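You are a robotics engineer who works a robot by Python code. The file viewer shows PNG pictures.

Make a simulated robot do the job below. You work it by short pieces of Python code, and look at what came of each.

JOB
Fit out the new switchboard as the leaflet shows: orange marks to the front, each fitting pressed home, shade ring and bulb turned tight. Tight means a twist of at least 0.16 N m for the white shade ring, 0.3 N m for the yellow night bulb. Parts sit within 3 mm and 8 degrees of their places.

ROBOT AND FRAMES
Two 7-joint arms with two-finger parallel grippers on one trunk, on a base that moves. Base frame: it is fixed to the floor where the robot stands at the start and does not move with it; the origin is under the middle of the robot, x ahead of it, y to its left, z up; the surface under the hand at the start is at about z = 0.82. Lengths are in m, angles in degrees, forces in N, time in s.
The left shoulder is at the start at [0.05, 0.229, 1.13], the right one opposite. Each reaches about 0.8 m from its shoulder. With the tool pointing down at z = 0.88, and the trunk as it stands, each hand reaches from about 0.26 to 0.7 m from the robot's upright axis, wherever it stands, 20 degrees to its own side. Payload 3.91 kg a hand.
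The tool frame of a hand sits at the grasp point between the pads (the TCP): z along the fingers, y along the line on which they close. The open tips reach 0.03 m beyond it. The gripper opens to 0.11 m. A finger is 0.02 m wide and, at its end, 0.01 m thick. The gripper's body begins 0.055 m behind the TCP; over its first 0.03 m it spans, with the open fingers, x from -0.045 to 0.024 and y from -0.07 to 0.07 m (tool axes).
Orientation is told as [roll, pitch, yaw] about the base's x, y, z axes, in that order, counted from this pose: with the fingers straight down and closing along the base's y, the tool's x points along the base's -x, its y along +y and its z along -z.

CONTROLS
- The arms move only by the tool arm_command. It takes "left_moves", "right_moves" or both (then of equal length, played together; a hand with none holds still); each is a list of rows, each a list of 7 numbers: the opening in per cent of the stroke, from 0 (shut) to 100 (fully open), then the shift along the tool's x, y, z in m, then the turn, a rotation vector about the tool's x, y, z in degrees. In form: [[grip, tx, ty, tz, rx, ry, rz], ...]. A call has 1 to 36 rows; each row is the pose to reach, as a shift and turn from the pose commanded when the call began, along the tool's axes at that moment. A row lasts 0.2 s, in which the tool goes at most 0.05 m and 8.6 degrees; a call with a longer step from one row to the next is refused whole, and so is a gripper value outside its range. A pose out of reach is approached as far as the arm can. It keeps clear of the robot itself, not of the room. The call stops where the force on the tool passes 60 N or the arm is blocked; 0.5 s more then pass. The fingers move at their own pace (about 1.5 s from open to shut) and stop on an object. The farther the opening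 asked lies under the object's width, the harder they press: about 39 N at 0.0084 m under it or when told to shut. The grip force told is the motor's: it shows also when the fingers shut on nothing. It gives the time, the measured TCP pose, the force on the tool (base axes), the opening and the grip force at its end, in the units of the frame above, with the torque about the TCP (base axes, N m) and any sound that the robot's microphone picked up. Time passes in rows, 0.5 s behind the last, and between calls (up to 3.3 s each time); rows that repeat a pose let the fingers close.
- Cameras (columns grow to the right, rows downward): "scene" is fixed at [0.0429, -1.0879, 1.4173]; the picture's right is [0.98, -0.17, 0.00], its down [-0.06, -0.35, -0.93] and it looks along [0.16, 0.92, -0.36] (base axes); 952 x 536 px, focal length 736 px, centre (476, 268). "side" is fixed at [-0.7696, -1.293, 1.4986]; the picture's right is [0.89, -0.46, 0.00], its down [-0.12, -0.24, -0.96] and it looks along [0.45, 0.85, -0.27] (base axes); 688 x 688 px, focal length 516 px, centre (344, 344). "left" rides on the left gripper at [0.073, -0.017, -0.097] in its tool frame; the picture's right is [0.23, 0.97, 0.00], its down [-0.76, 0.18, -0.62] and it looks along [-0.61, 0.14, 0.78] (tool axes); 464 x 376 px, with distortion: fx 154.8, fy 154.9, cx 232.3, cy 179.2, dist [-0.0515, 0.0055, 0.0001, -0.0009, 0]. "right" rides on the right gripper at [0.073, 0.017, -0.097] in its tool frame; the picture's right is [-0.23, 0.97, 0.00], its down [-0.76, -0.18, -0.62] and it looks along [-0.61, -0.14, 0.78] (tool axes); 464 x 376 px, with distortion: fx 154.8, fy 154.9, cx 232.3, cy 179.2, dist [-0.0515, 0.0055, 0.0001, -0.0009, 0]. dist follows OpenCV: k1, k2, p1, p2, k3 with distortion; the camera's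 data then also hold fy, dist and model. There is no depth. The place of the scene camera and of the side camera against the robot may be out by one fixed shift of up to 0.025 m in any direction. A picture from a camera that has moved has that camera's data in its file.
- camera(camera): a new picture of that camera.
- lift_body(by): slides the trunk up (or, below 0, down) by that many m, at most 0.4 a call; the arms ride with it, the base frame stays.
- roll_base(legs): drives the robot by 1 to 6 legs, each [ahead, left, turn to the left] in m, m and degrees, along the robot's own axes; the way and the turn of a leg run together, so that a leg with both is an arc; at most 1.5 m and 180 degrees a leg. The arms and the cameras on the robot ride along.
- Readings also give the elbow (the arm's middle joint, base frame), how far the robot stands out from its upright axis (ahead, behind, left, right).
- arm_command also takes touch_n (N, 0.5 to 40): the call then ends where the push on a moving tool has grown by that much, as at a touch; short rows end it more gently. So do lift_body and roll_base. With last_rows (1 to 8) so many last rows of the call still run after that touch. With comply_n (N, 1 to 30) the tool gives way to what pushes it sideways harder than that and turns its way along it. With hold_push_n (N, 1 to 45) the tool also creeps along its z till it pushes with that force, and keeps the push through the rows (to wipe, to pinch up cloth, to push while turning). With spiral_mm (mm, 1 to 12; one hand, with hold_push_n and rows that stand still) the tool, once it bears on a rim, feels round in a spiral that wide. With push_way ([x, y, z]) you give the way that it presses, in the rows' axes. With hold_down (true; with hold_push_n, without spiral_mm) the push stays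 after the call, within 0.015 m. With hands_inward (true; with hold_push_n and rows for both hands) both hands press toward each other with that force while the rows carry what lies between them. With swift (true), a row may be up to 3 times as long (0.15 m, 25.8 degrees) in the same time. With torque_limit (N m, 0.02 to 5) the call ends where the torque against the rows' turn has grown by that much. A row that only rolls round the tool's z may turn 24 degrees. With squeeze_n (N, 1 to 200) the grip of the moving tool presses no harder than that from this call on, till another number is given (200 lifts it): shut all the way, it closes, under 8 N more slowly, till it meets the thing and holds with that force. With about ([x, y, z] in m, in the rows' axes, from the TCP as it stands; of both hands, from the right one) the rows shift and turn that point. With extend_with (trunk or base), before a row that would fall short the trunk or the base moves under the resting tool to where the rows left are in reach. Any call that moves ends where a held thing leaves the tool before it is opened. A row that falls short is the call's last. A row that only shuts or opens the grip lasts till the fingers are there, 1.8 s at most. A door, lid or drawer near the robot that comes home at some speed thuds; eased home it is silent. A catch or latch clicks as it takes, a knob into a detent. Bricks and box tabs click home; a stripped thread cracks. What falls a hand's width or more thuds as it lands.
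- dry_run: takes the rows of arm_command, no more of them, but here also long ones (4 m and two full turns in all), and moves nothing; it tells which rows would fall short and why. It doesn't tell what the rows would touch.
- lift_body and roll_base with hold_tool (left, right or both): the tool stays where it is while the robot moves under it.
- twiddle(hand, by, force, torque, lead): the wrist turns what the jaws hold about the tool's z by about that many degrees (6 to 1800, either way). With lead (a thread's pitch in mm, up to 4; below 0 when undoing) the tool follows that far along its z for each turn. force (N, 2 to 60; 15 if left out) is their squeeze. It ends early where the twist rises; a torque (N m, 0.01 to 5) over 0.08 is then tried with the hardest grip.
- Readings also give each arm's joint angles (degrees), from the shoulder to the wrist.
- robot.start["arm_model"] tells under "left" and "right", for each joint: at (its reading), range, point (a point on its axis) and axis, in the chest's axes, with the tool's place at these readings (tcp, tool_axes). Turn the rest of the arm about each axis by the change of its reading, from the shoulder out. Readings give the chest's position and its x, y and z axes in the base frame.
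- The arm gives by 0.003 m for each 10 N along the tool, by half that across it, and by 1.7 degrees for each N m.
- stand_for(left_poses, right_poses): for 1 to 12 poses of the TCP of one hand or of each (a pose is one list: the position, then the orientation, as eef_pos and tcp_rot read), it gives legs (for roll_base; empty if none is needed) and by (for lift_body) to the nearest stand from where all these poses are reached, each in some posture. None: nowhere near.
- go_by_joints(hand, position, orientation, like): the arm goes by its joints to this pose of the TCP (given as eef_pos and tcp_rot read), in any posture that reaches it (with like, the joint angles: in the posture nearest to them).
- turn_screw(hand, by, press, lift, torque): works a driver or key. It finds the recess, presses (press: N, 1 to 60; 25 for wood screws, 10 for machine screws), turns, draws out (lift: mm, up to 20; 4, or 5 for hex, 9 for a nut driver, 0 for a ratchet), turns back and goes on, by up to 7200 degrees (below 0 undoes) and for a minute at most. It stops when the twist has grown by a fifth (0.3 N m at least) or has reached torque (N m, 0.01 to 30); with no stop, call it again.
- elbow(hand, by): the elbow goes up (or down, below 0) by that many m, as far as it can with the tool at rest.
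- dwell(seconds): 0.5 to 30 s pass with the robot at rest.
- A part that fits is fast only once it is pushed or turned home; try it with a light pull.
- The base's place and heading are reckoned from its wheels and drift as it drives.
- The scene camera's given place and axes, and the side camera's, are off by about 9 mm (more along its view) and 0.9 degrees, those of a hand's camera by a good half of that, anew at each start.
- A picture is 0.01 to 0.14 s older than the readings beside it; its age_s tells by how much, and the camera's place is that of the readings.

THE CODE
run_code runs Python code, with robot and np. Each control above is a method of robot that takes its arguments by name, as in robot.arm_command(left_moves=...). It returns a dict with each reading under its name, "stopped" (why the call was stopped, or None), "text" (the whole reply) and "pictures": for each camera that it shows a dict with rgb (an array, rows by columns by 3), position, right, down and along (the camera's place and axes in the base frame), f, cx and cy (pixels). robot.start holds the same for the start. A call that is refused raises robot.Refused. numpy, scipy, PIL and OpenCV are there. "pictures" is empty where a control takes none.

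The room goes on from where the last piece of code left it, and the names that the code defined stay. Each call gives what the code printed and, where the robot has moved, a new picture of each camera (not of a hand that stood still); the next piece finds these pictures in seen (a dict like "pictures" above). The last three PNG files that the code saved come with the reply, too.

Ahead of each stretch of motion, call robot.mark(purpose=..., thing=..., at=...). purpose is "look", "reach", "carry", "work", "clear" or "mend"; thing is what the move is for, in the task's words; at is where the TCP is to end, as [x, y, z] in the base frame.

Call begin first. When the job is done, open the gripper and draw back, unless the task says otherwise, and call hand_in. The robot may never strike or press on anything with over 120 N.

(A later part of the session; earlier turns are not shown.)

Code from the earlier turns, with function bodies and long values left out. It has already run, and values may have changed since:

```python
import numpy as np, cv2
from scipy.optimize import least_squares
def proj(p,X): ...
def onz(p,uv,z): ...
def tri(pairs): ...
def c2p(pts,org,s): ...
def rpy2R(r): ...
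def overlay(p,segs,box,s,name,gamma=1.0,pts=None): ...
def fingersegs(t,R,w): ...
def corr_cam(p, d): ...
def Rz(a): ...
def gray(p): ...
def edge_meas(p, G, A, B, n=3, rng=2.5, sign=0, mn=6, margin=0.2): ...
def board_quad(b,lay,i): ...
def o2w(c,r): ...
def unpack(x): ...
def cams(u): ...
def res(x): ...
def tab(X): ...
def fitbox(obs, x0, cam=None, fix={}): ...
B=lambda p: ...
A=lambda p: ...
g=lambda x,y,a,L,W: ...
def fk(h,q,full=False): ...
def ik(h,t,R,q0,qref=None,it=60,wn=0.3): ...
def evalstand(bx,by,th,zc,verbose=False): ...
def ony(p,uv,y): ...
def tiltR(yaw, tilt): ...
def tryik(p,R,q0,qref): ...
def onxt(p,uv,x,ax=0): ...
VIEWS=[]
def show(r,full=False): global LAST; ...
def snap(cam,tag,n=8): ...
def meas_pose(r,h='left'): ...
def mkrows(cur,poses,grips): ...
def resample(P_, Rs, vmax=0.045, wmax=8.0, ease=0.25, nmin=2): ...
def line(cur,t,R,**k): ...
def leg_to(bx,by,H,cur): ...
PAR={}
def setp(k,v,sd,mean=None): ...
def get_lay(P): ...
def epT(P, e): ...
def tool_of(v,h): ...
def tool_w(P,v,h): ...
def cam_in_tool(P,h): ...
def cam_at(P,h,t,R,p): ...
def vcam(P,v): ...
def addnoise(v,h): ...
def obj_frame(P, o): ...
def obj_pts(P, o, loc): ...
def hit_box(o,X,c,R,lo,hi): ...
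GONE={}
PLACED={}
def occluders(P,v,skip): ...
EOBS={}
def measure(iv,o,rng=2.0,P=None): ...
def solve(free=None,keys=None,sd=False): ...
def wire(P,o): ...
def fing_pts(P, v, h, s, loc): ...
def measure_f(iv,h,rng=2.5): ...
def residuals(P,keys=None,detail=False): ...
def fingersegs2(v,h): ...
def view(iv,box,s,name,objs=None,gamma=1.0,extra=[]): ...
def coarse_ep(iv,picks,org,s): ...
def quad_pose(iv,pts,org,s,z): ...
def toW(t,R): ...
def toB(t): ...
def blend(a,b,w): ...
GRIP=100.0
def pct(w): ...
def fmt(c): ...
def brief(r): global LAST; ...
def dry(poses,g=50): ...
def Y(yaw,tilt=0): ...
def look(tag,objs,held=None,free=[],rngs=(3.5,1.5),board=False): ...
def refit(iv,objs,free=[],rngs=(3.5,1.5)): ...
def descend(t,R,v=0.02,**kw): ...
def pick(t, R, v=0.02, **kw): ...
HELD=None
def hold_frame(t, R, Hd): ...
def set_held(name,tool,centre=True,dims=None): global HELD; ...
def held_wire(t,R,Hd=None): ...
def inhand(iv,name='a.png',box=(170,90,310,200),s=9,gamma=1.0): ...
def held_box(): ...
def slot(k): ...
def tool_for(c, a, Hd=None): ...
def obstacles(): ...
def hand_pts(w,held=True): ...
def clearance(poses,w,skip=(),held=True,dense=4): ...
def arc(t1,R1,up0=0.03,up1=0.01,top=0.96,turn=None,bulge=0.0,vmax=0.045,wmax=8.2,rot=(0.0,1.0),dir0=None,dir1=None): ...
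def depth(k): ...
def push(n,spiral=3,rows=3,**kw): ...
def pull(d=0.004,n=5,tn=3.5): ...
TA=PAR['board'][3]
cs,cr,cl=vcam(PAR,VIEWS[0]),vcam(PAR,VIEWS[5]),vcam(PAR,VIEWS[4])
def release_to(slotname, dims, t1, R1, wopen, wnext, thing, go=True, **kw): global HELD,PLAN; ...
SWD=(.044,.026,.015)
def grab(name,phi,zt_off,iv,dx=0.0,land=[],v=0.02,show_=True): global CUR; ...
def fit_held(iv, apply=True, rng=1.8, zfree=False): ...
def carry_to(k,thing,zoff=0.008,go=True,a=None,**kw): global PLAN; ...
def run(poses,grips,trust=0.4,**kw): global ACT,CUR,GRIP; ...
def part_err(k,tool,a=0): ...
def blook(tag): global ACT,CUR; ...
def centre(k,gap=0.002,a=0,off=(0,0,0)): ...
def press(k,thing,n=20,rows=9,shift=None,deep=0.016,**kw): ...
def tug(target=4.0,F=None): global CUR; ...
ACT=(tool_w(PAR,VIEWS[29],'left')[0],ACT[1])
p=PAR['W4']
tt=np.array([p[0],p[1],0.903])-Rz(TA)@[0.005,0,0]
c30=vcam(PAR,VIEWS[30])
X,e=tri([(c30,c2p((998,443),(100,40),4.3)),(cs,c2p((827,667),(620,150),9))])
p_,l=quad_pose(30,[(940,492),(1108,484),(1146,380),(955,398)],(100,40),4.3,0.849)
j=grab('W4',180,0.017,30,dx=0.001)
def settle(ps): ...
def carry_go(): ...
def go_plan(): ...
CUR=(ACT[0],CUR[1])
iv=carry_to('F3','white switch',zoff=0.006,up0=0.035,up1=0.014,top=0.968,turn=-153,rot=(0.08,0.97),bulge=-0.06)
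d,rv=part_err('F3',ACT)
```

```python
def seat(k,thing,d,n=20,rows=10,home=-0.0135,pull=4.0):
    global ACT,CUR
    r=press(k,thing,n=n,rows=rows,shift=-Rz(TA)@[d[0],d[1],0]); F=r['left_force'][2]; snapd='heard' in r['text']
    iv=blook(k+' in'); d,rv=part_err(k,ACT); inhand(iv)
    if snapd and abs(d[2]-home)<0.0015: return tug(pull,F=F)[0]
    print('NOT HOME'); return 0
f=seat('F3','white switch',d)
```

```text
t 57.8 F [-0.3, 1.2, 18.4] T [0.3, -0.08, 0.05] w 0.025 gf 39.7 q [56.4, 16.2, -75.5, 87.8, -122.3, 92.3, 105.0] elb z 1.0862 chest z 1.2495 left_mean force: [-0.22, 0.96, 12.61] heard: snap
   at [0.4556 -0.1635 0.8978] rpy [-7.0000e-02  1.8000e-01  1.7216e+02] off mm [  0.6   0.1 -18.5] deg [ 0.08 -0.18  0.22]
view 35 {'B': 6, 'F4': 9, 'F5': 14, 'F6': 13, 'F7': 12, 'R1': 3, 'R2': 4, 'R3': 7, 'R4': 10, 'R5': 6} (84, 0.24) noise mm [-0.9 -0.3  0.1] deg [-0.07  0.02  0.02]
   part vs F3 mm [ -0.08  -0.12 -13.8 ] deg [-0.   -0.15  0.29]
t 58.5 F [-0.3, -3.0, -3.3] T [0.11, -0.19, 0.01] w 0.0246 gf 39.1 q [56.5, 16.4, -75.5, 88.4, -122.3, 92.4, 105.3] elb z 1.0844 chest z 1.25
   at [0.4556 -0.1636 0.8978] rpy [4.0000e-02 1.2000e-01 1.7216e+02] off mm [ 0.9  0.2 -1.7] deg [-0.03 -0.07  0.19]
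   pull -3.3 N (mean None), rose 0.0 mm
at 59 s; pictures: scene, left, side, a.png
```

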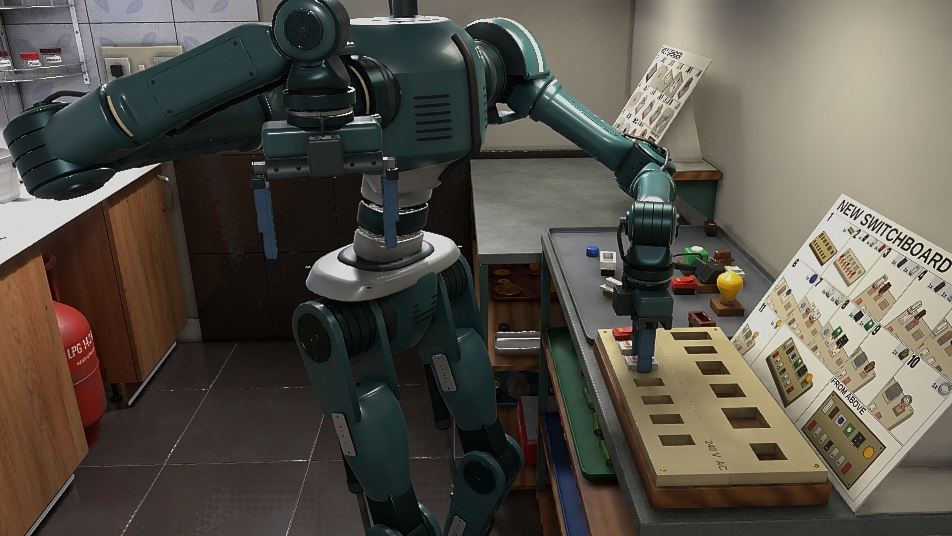

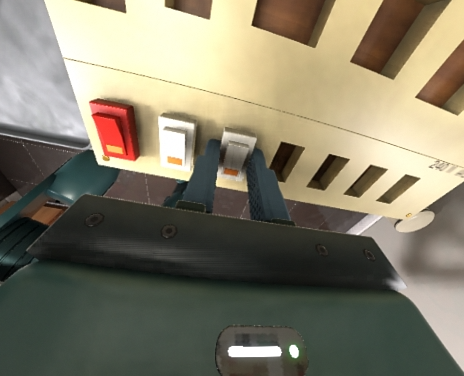

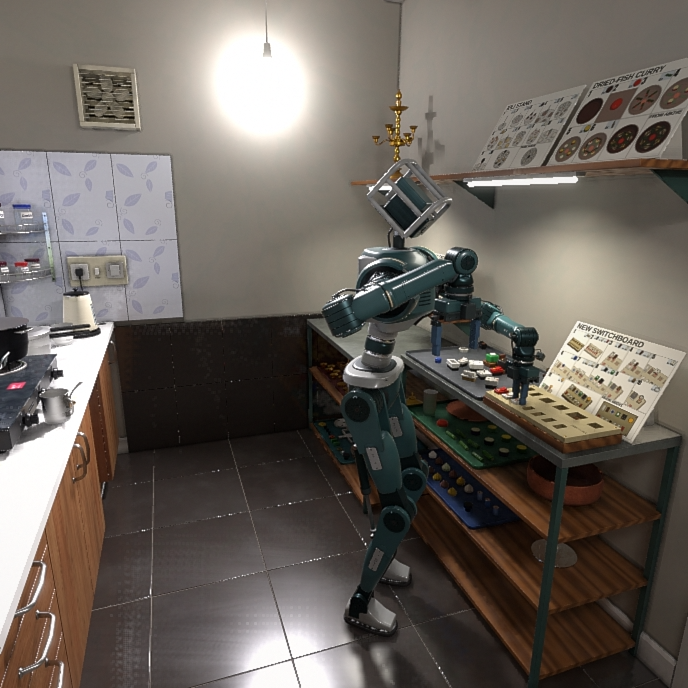

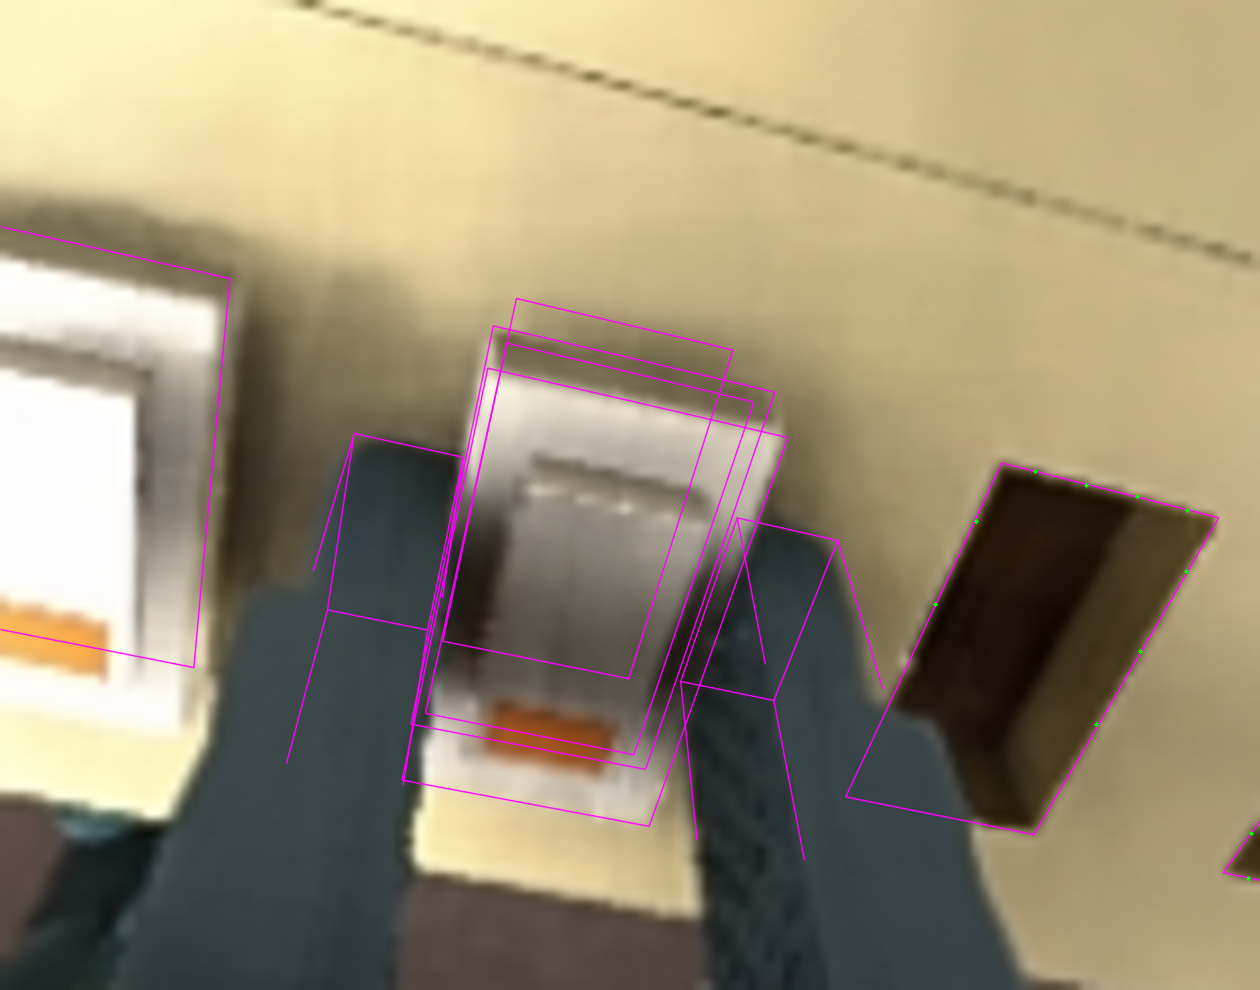

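```python
SS_=lambda p:c2p(p,(590,110),7); V5=lambda p:c2p(p,(340,130),11); V4=lambda p:c2p(p,(200,170),11); S9=lambda p:c2p(p,(620,150),9); V30=lambda p:c2p(p,(100,40),4.3)
for nm,pr in[('shelf front low',[(cs,SS_((317,493))),(cr,V5((1108,283))),(cl,V4((955,503)))]),('leaflet corner',[(cs,SS_((352,420))),(cr,V5((1188,352))),(cl,V4((962,578)))])]:
    X,e=tri(pr); print(nm,np.round(tab(X),4),e)
for y in(.67,.68,.697): print(y,'shelf back',np.round(onxt(cs,S9((927,203)),y,1),4),'bracket',np.round(onxt(cs,S9((880,270)),y,1),4),np.round(onxt(cs,S9((845,620)),y,1),4))
for z in(.832,.836,.84): print(z,'left rim',np.round(tab(onz(c30,V30([(1243,20),(1162,340)]),z))[:,:2],4).tolist(),np.round(tab(onz(cs,S9([(640,675),(300,685)]),z))[:,:2],4).tolist(),
   'back rim',np.round(tab(onz(c30,V30([(900,545),(100,665)]),z))[:,:2],4).tolist(),np.round(tab(onz(cs,S9([(1000,765),(1255,975)]),z))[:,:2],4).tolist())
addnoise(VIEWS[32],'left'); 
for o in('BK',): print(measure(30,o,2.5),measure(32,o,2.5))
print(solve(['BK'],[(30,'BK'),(32,'BK')]),PAR['BK'],tab([*PAR['BK'][:2],0]))
view(30,(290,100,390,180),12,'a.png',gamma=0.5); view(32,(315,110,415,190),12,'b.png',gamma=0.5); view(5,(340,130,464,230),11,'c.png',gamma=0.6)
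```

```text
shelf front low [0.6388 0.6834 0.9415] [array([-0.2, -0.1]), array([-0.4,  0.2]), array([ 0.1, -0.1])]
leaflet corner [0.6493 0.687  0.9674] [array([-0.5, -0.5]), array([-1.1,  0.5]), array([ 0.3, -0.3])]
0.67 shelf back [0.8477 0.67   0.9606] bracket [0.837  0.67   0.9423] [0.8383 0.67   0.8436]
0.68 shelf back [0.8514 0.68   0.958 ] bracket [0.8406 0.68   0.9397] [0.8419 0.68   0.8404]
0.697 shelf back [0.8577 0.697  0.9537] bracket [0.8468 0.697  0.9351] [0.8481 0.697  0.8349]
0.832 left rim [[0.7397, 0.6524], [0.8032, 0.6535]] [[0.7798, 0.6605], [0.6854, 0.6573]] back rim [[0.852, 0.5924], [0.8405, 0.3236]] [[0.851, 0.5804], [0.8578, 0.4239]]
0.836 left rim [[0.7392, 0.6492], [0.8012, 0.6503]] [[0.7758, 0.6485], [0.682, 0.6453]] back rim [[0.8488, 0.5907], [0.8376, 0.3286]] [[0.8465, 0.569], [0.8532, 0.4136]]
0.84 left rim [[0.7388, 0.646], [0.7992, 0.6471]] [[0.7718, 0.6365], [0.6787, 0.6334]] back rim [[0.8456, 0.589], [0.8346, 0.3335]] [[0.842, 0.5575], [0.8487, 0.4033]]
6 6
(12, 1.3) [ 0.89405253  0.49493487 74.81191912] [0.81526332 0.61614622 0.        ]
at 59 s; pictures: a.png, b.png, c.png
```

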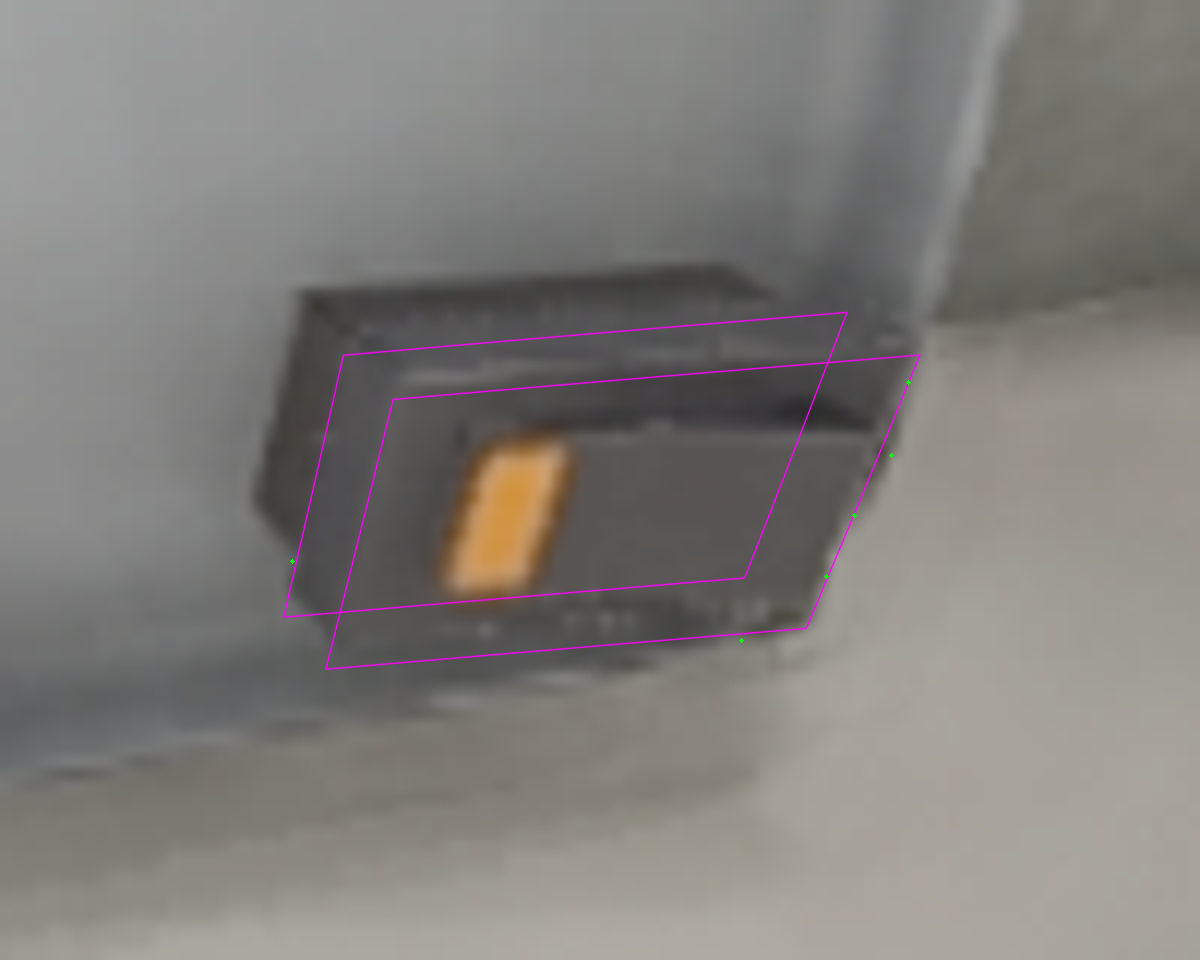

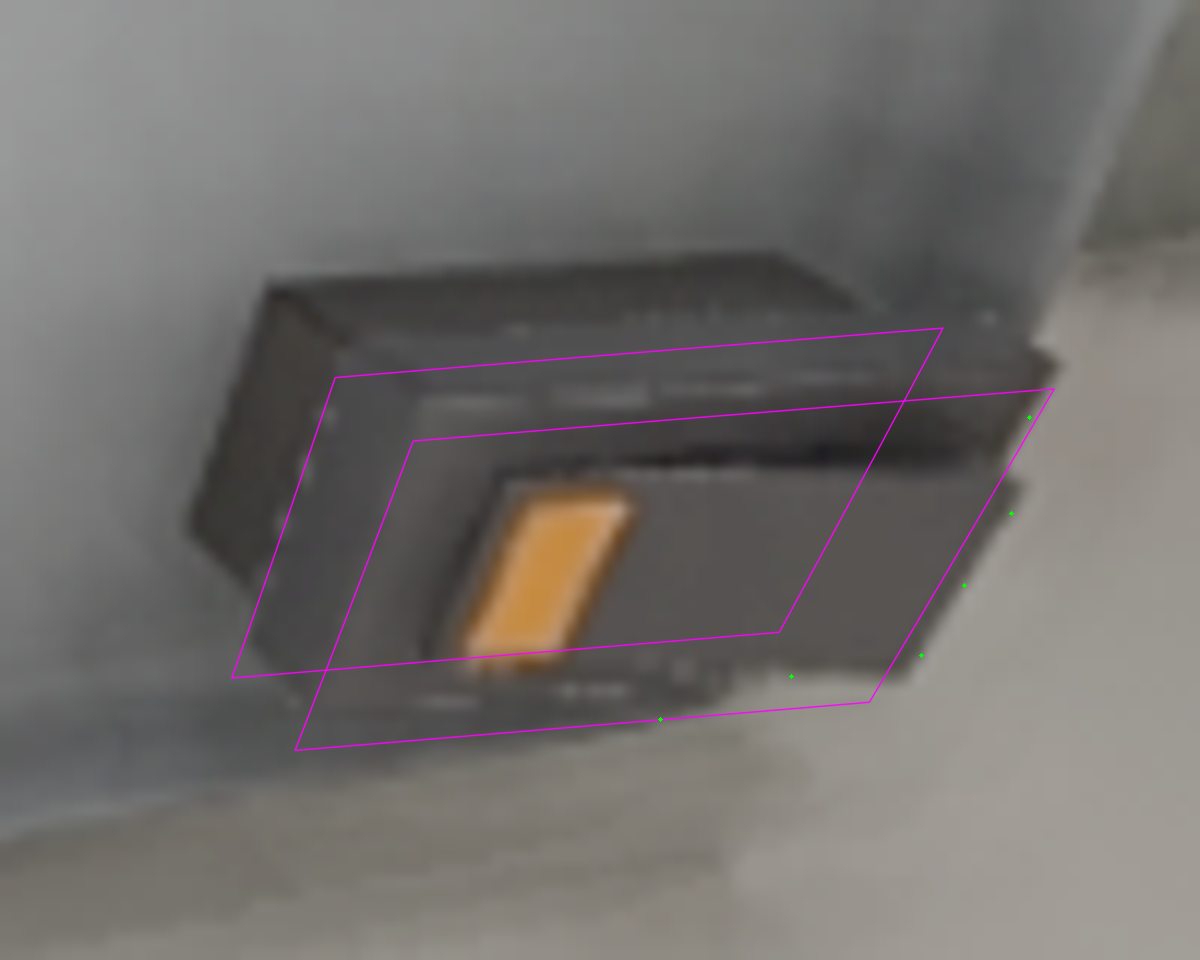

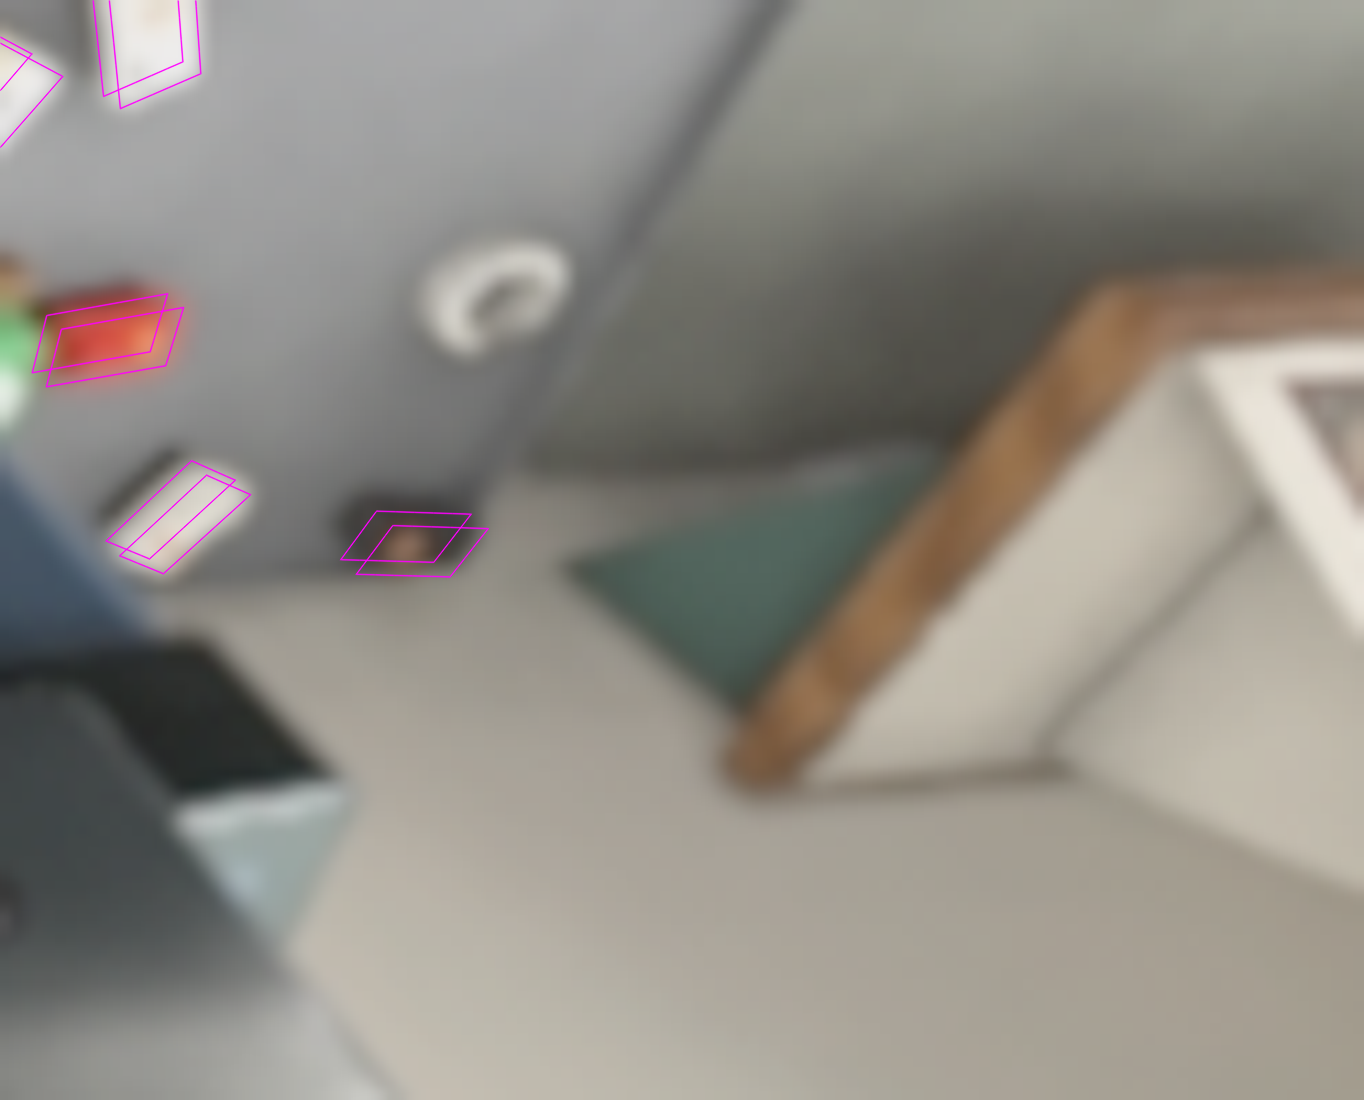

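```python
EOBS.pop((30,'BK')); EOBS.pop((32,'BK'))
def fit_corners(name,obs,free_noise=False):
    def r(x):
        o=[]
        for iv,loc,uv in obs: o+=list(proj(vcam(PAR,VIEWS[iv]),np.array([x[0],x[1],PAR['zt'][0]])+Rz(x[2])@np.array(loc,float))-uv)
        return o
    s=least_squares(r,PAR[name],x_scale=[.01,.01,10]); print(name,np.round(s.x,4),np.round(tab([*s.x[:2],0])[:2],4),np.round(s.fun,1)); setp(name,s.x,[.002,.002,2])
a_=lambda p:c2p(p,(290,100),12); b_=lambda p:c2p(p,(315,110),12)
fit_corners('BK',[(30,(-.02,.011,0),a_((300,291))),(30,(.02,.011,0),a_((728,265))),(30,(-.02,-.011,0),a_((254,505))),(30,(.022,.013,.024),a_((922,347))),
   (32,(-.02,.011,0),b_((268,283))),(32,(.02,.011,0),b_((782,254))),(32,(-.02,-.011,0),b_((186,533))),(32,(.022,.013,.024),b_((1062,364)))])
WALL=0.848
_obs0=obstacles
def obstacles():
    B=[b for b in _obs0() if b[0]!='shelf']; T_=Rz(PAR['board'][3]); o=np.zeros(3)
    B+=[('shelf',o,T_,np.array([.636,.681,.935]),np.array([2,2,1.25])),('bracket',o,T_,np.array([.72,.693,.83]),np.array([2,2,.94])),
        ('rimL',o,T_,np.array([.4,.644,.8]),np.array([.85,.654,.836])),('rimB',o,T_,np.array([.838,0,.8]),np.array([.85,.654,.836]))]
    return B
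def tilted_grasp(name,tau,yaw_off,apex=-0.002,zlow=0.0158,side=0.0):
    p=PAR[name]; yaw=p[2]+yaw_off; R=rpy2R([0,tau,yaw])     # wrist leans away from the camera side
    u_=Rz(yaw)@[-1,0,0]  # level way toward the camera side
    A_=np.array([p[0],p[1],PAR['zt'][0]+zlow])+u_*apex+R[:,1]*side
    return A_-R@[-0.0095,0,0.03],R
tg,Rg=tilted_grasp('BK',34,90,side=0.010); print(tab(tg),Rg[:,2],Rg[:,0],Rg[:,1],'wrist',tab(tg-0.19*Rg[:,2]))
hov=tg+[0,0,0.026]+Rz(TA)@[-0.004,-0.002,0]
release_to('F3',SWD,hov,Rg,.034,.072,'black switch',go=False,up0=0.018,up1=0.004,top=0.94,rot=(0.03,0.8),bulge=-0.06)
sv=CUR; CUR=(hov,Rg); print(clearance([(tg,Rg)],.072)); CUR=sv
print(dry(PLAN[0]+[(tg,Rg)]))
print(clearance(PLAN[0][3:],.072))
```

```text
BK [ 0.892   0.4952 73.0523] [0.8132 0.6161] [ 0.1 -0.3  0.1 -0.2 -0.4  0.1  0.8 -0.7 -0.3  0.1 -0.7  0.3 -0.6  0.3
  0.9  0.5]
[0.8008721  0.60787237 0.8710364 ] [ 0.53490781 -0.16300411 -0.82903757] [ 0.79303344 -0.24166353  0.5591929 ] [-0.29149889 -0.95657117  0.        ] wrist [0.69588619 0.62419139 1.02855354]
22 {'F3': (3.0, 1), 'F2': (3.4, 1), 'board': (5.5, 0), 'shelf': (9.1, 21), 'BK': (13.0, 21)} every row is in reach
{'BK': (2.8, 0), 'rimL': (4.6, 0), 'shelf': (7.1, 0), 'wall': (15.1, 0), 'rimB': (16.6, 0)}
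every row is in reach
{'F2': (0.0, 0), 'F3': (3.5, 0), 'F1': (8.8, 0), 'shelf': (9.1, 19), 'board': (10.6, 0)}
at 59 s; pictures: scene, side
```

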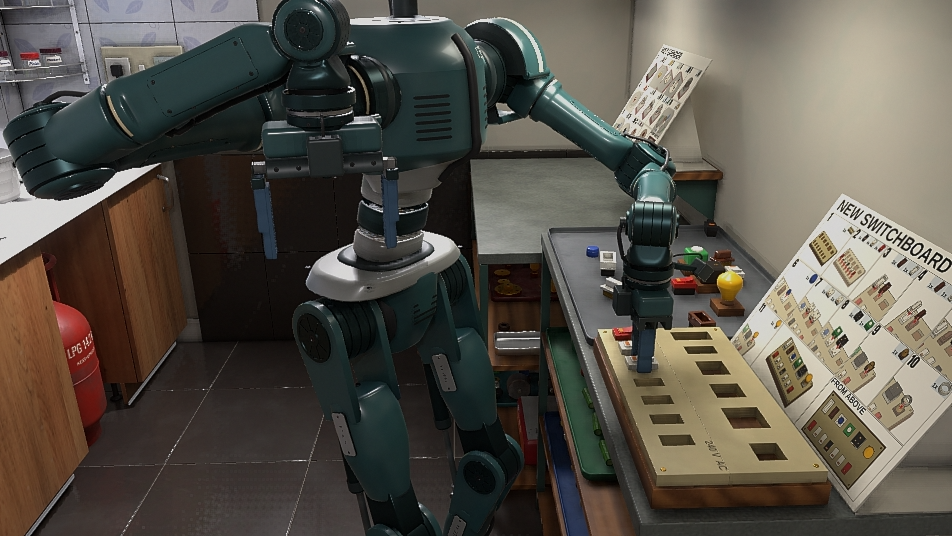

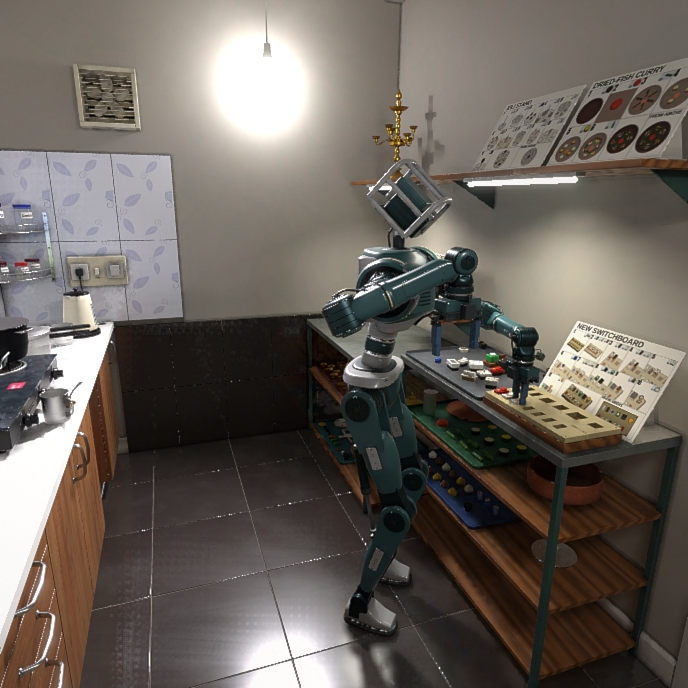

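```python
def release_to(slotname,dims,t1,R1,wopen,wnext,thing,go=True,**kw):
    global HELD,PLAN
    if slotname: PLACED[slotname]=(LAST['t'],*dims)
    HELD=None
    ps,fr=arc(t1,R1,**kw); k=np.clip((np.arange(len(ps))-3)/max(len(ps)-7,1),0,1); ws=wopen+(wnext-wopen)*k
    PLAN=([CUR]+ps,[pct(wopen)]+[pct(w) for w in ws],thing,t1)
    print(len(ps),clearance(ps,ws),dry(ps))
    if go: return go_plan()
tg,Rg=tilted_grasp('BK',34,90,side=0.016)
hov=tg+[0,0,0.024]+Rz(TA)@[-0.004,-0.003,0]
release_to('F3',SWD,hov,Rg,.034,.084,'black switch',go=False,up0=0.026,up1=0.004,top=0.94,rot=(0.05,0.8),bulge=-0.04)
sv=CUR; CUR=(hov,Rg); print(clearance([(tg,Rg)],.084)); CUR=sv
go_plan()
snap('left','BK hover'); iv=len(VIEWS)-1; addnoise(VIEWS[iv],'left'); snap('scene','BK hover',4)
view(iv,(140,60,340,230),7,'a.png',gamma=0.6); view(iv+1,(600,100,770,270),7,'b.png',gamma=0.7)
```

```text
22 {'F3': (3.8, 0), 'F2': (5.2, 1), 'board': (5.5, 0), 'BK': (11.0, 21), 'shelf': (16.1, 21)} every row is in reach
{'BK': (2.3, 0), 'rimL': (4.6, 0), 'shelf': (13.1, 0), 'wall': (15.1, 0), 'rimB': (16.6, 0)}
t 64.5 F [0.5, -0.4, 0.5] T [0.0, -0.01, 0.02] w 0.0839 gf 0.0 q [-37.3, 99.2, -36.4, 60.2, -144.5, -21.2, 92.3] elb z 1.2686 chest z 1.2487
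   at [0.8736 0.4798 0.8934] rpy [  0.2   34.18 163.05] off mm [ 1.1 -0.8 -1.7] deg [-0.22 -0.13 -0.12]
at 64 s; pictures: scene, left, side, a.png, b.png
```

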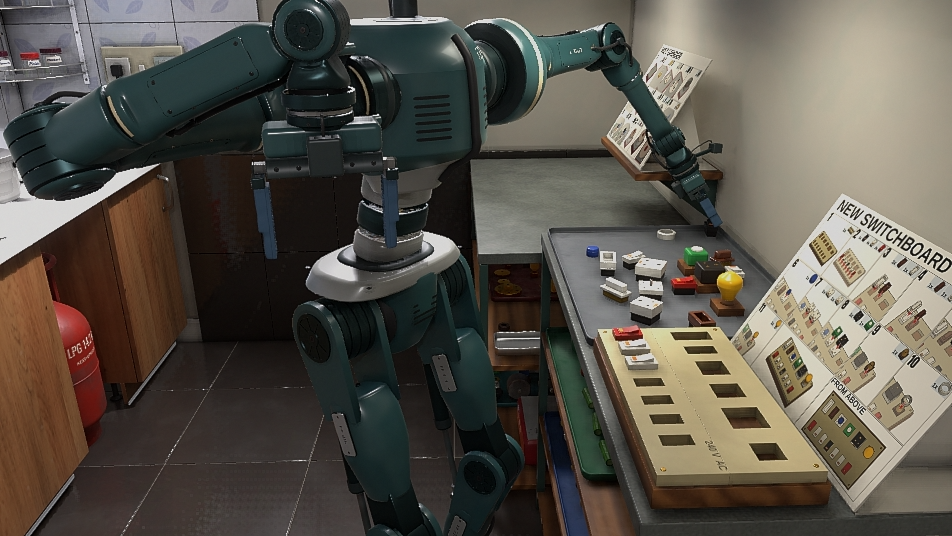

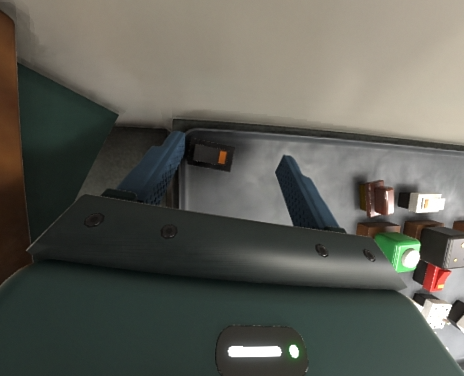

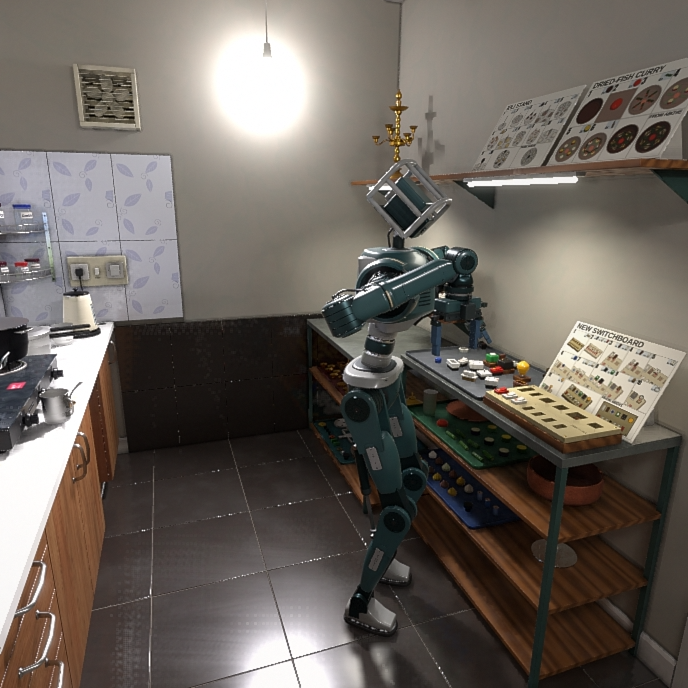

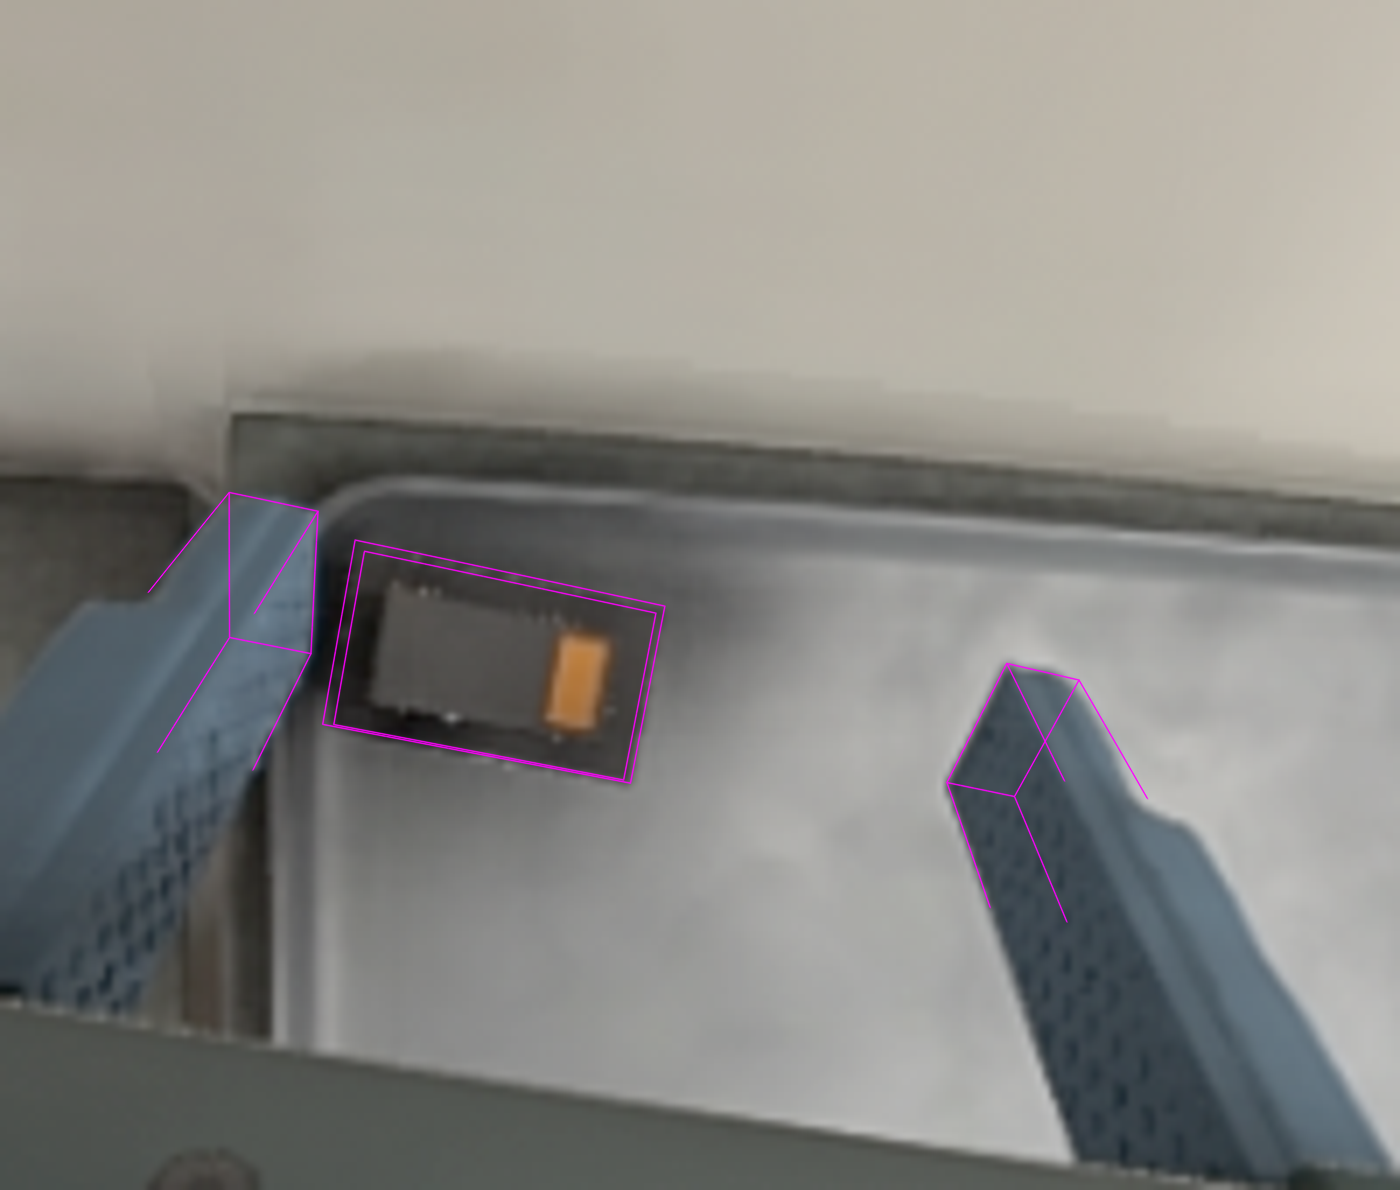

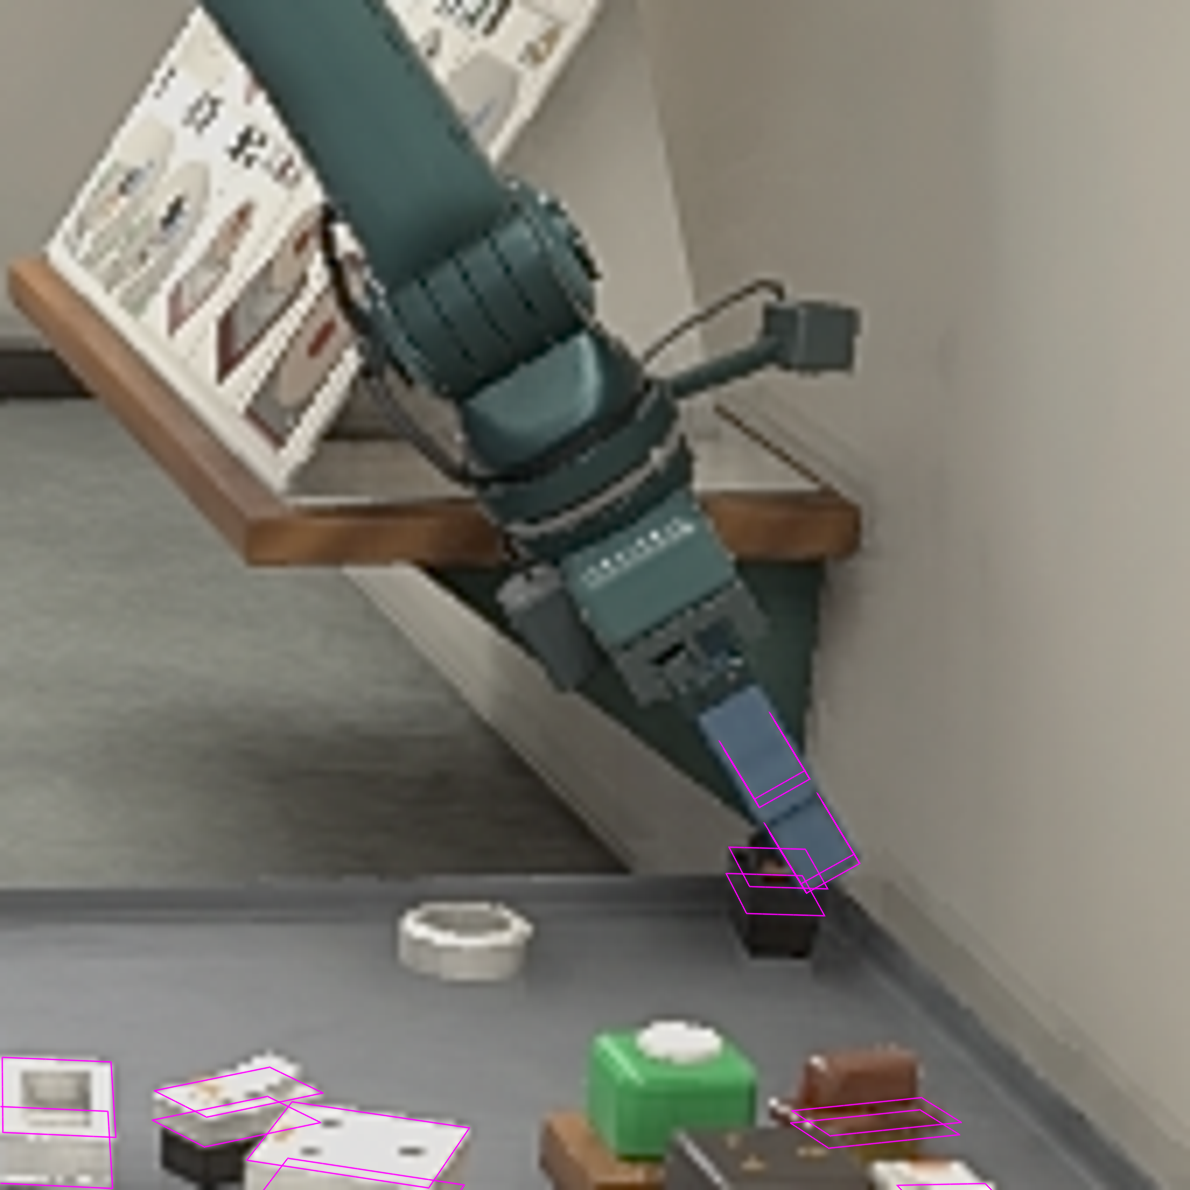

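```python
refit(iv,['BK'],free=['BK'],rngs=(1.5,1.2))
ACT=tool_w(PAR,VIEWS[iv],'left'); CUR=(blend(CUR,ACT,0.8)[0],CUR[1])
tg,Rg=tilted_grasp('BK',34,90,side=0.0155,zlow=0.0162)
ps,fr=line(CUR,tg,Rg,vmax=0.012); print(clearance(ps,.084))
r=run(ps,GRIP,touch_n=4,trust=0.3)
if not r['stopped']:
    r=run([CUR]*2,0,trust=0.4); GONE['BK']=LAST['t']-0.01
    snap('left','BK gripped'); j=len(VIEWS)-1; addnoise(VIEWS[j],'left'); snap('scene','BK gripped',4)
    set_held('BK',CUR); inhand(j,gamma=0.6); view(j+1,(670,180,750,260),12,'b.png',gamma=0.6,extra=held_wire(*CUR))
```

```text
view 36 {'BK': 9} (9, 0.33) noise mm [ 0.  -0.   0.1] deg [-0. -0. -0.] ('BK', [0.8918, 0.4953, 73.3272])
{'BK': (2.0, 1), 'rimL': (5.0, 3), 'shelf': (12.8, 3), 'wall': (15.4, 3), 'rimB': (17.0, 3)}
t 65.9 F [0.0, -0.6, -0.9] T [-0.01, 0.0, 0.01] w 0.0839 gf 0.0 q [-58.4, 94.3, -10.5, 54.8, -157.1, -20.8, 100.1] elb z 1.2406 chest z 1.2466
   at [0.8777 0.4847 0.8710] rpy [1.1000e-01 3.4030e+01 1.6343e+02] off mm [ 0.8  1.1 -0.4] deg [-0.1   0.    0.04]
t 67.3 F [-0.2, -0.8, 0.2] T [-0.02, -0.01, -0.01] w 0.0427 gf 38.5 q [-58.1, 94.3, -10.9, 54.9, -156.8, -20.7, 99.9] elb z 1.2407 chest z 1.2466 left_mean force: [-0.1, 0.04, 0.03]
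   at [0.8777 0.4845 0.8710] rpy [1.2000e-01 3.4080e+01 1.6344e+02] off mm [ 0.5  0.6 -0.3] deg [-0.1  -0.05  0.04]
held BK [-17.    0.   44.2]
at 67 s; pictures: scene, left, side, a.png, b.png
```

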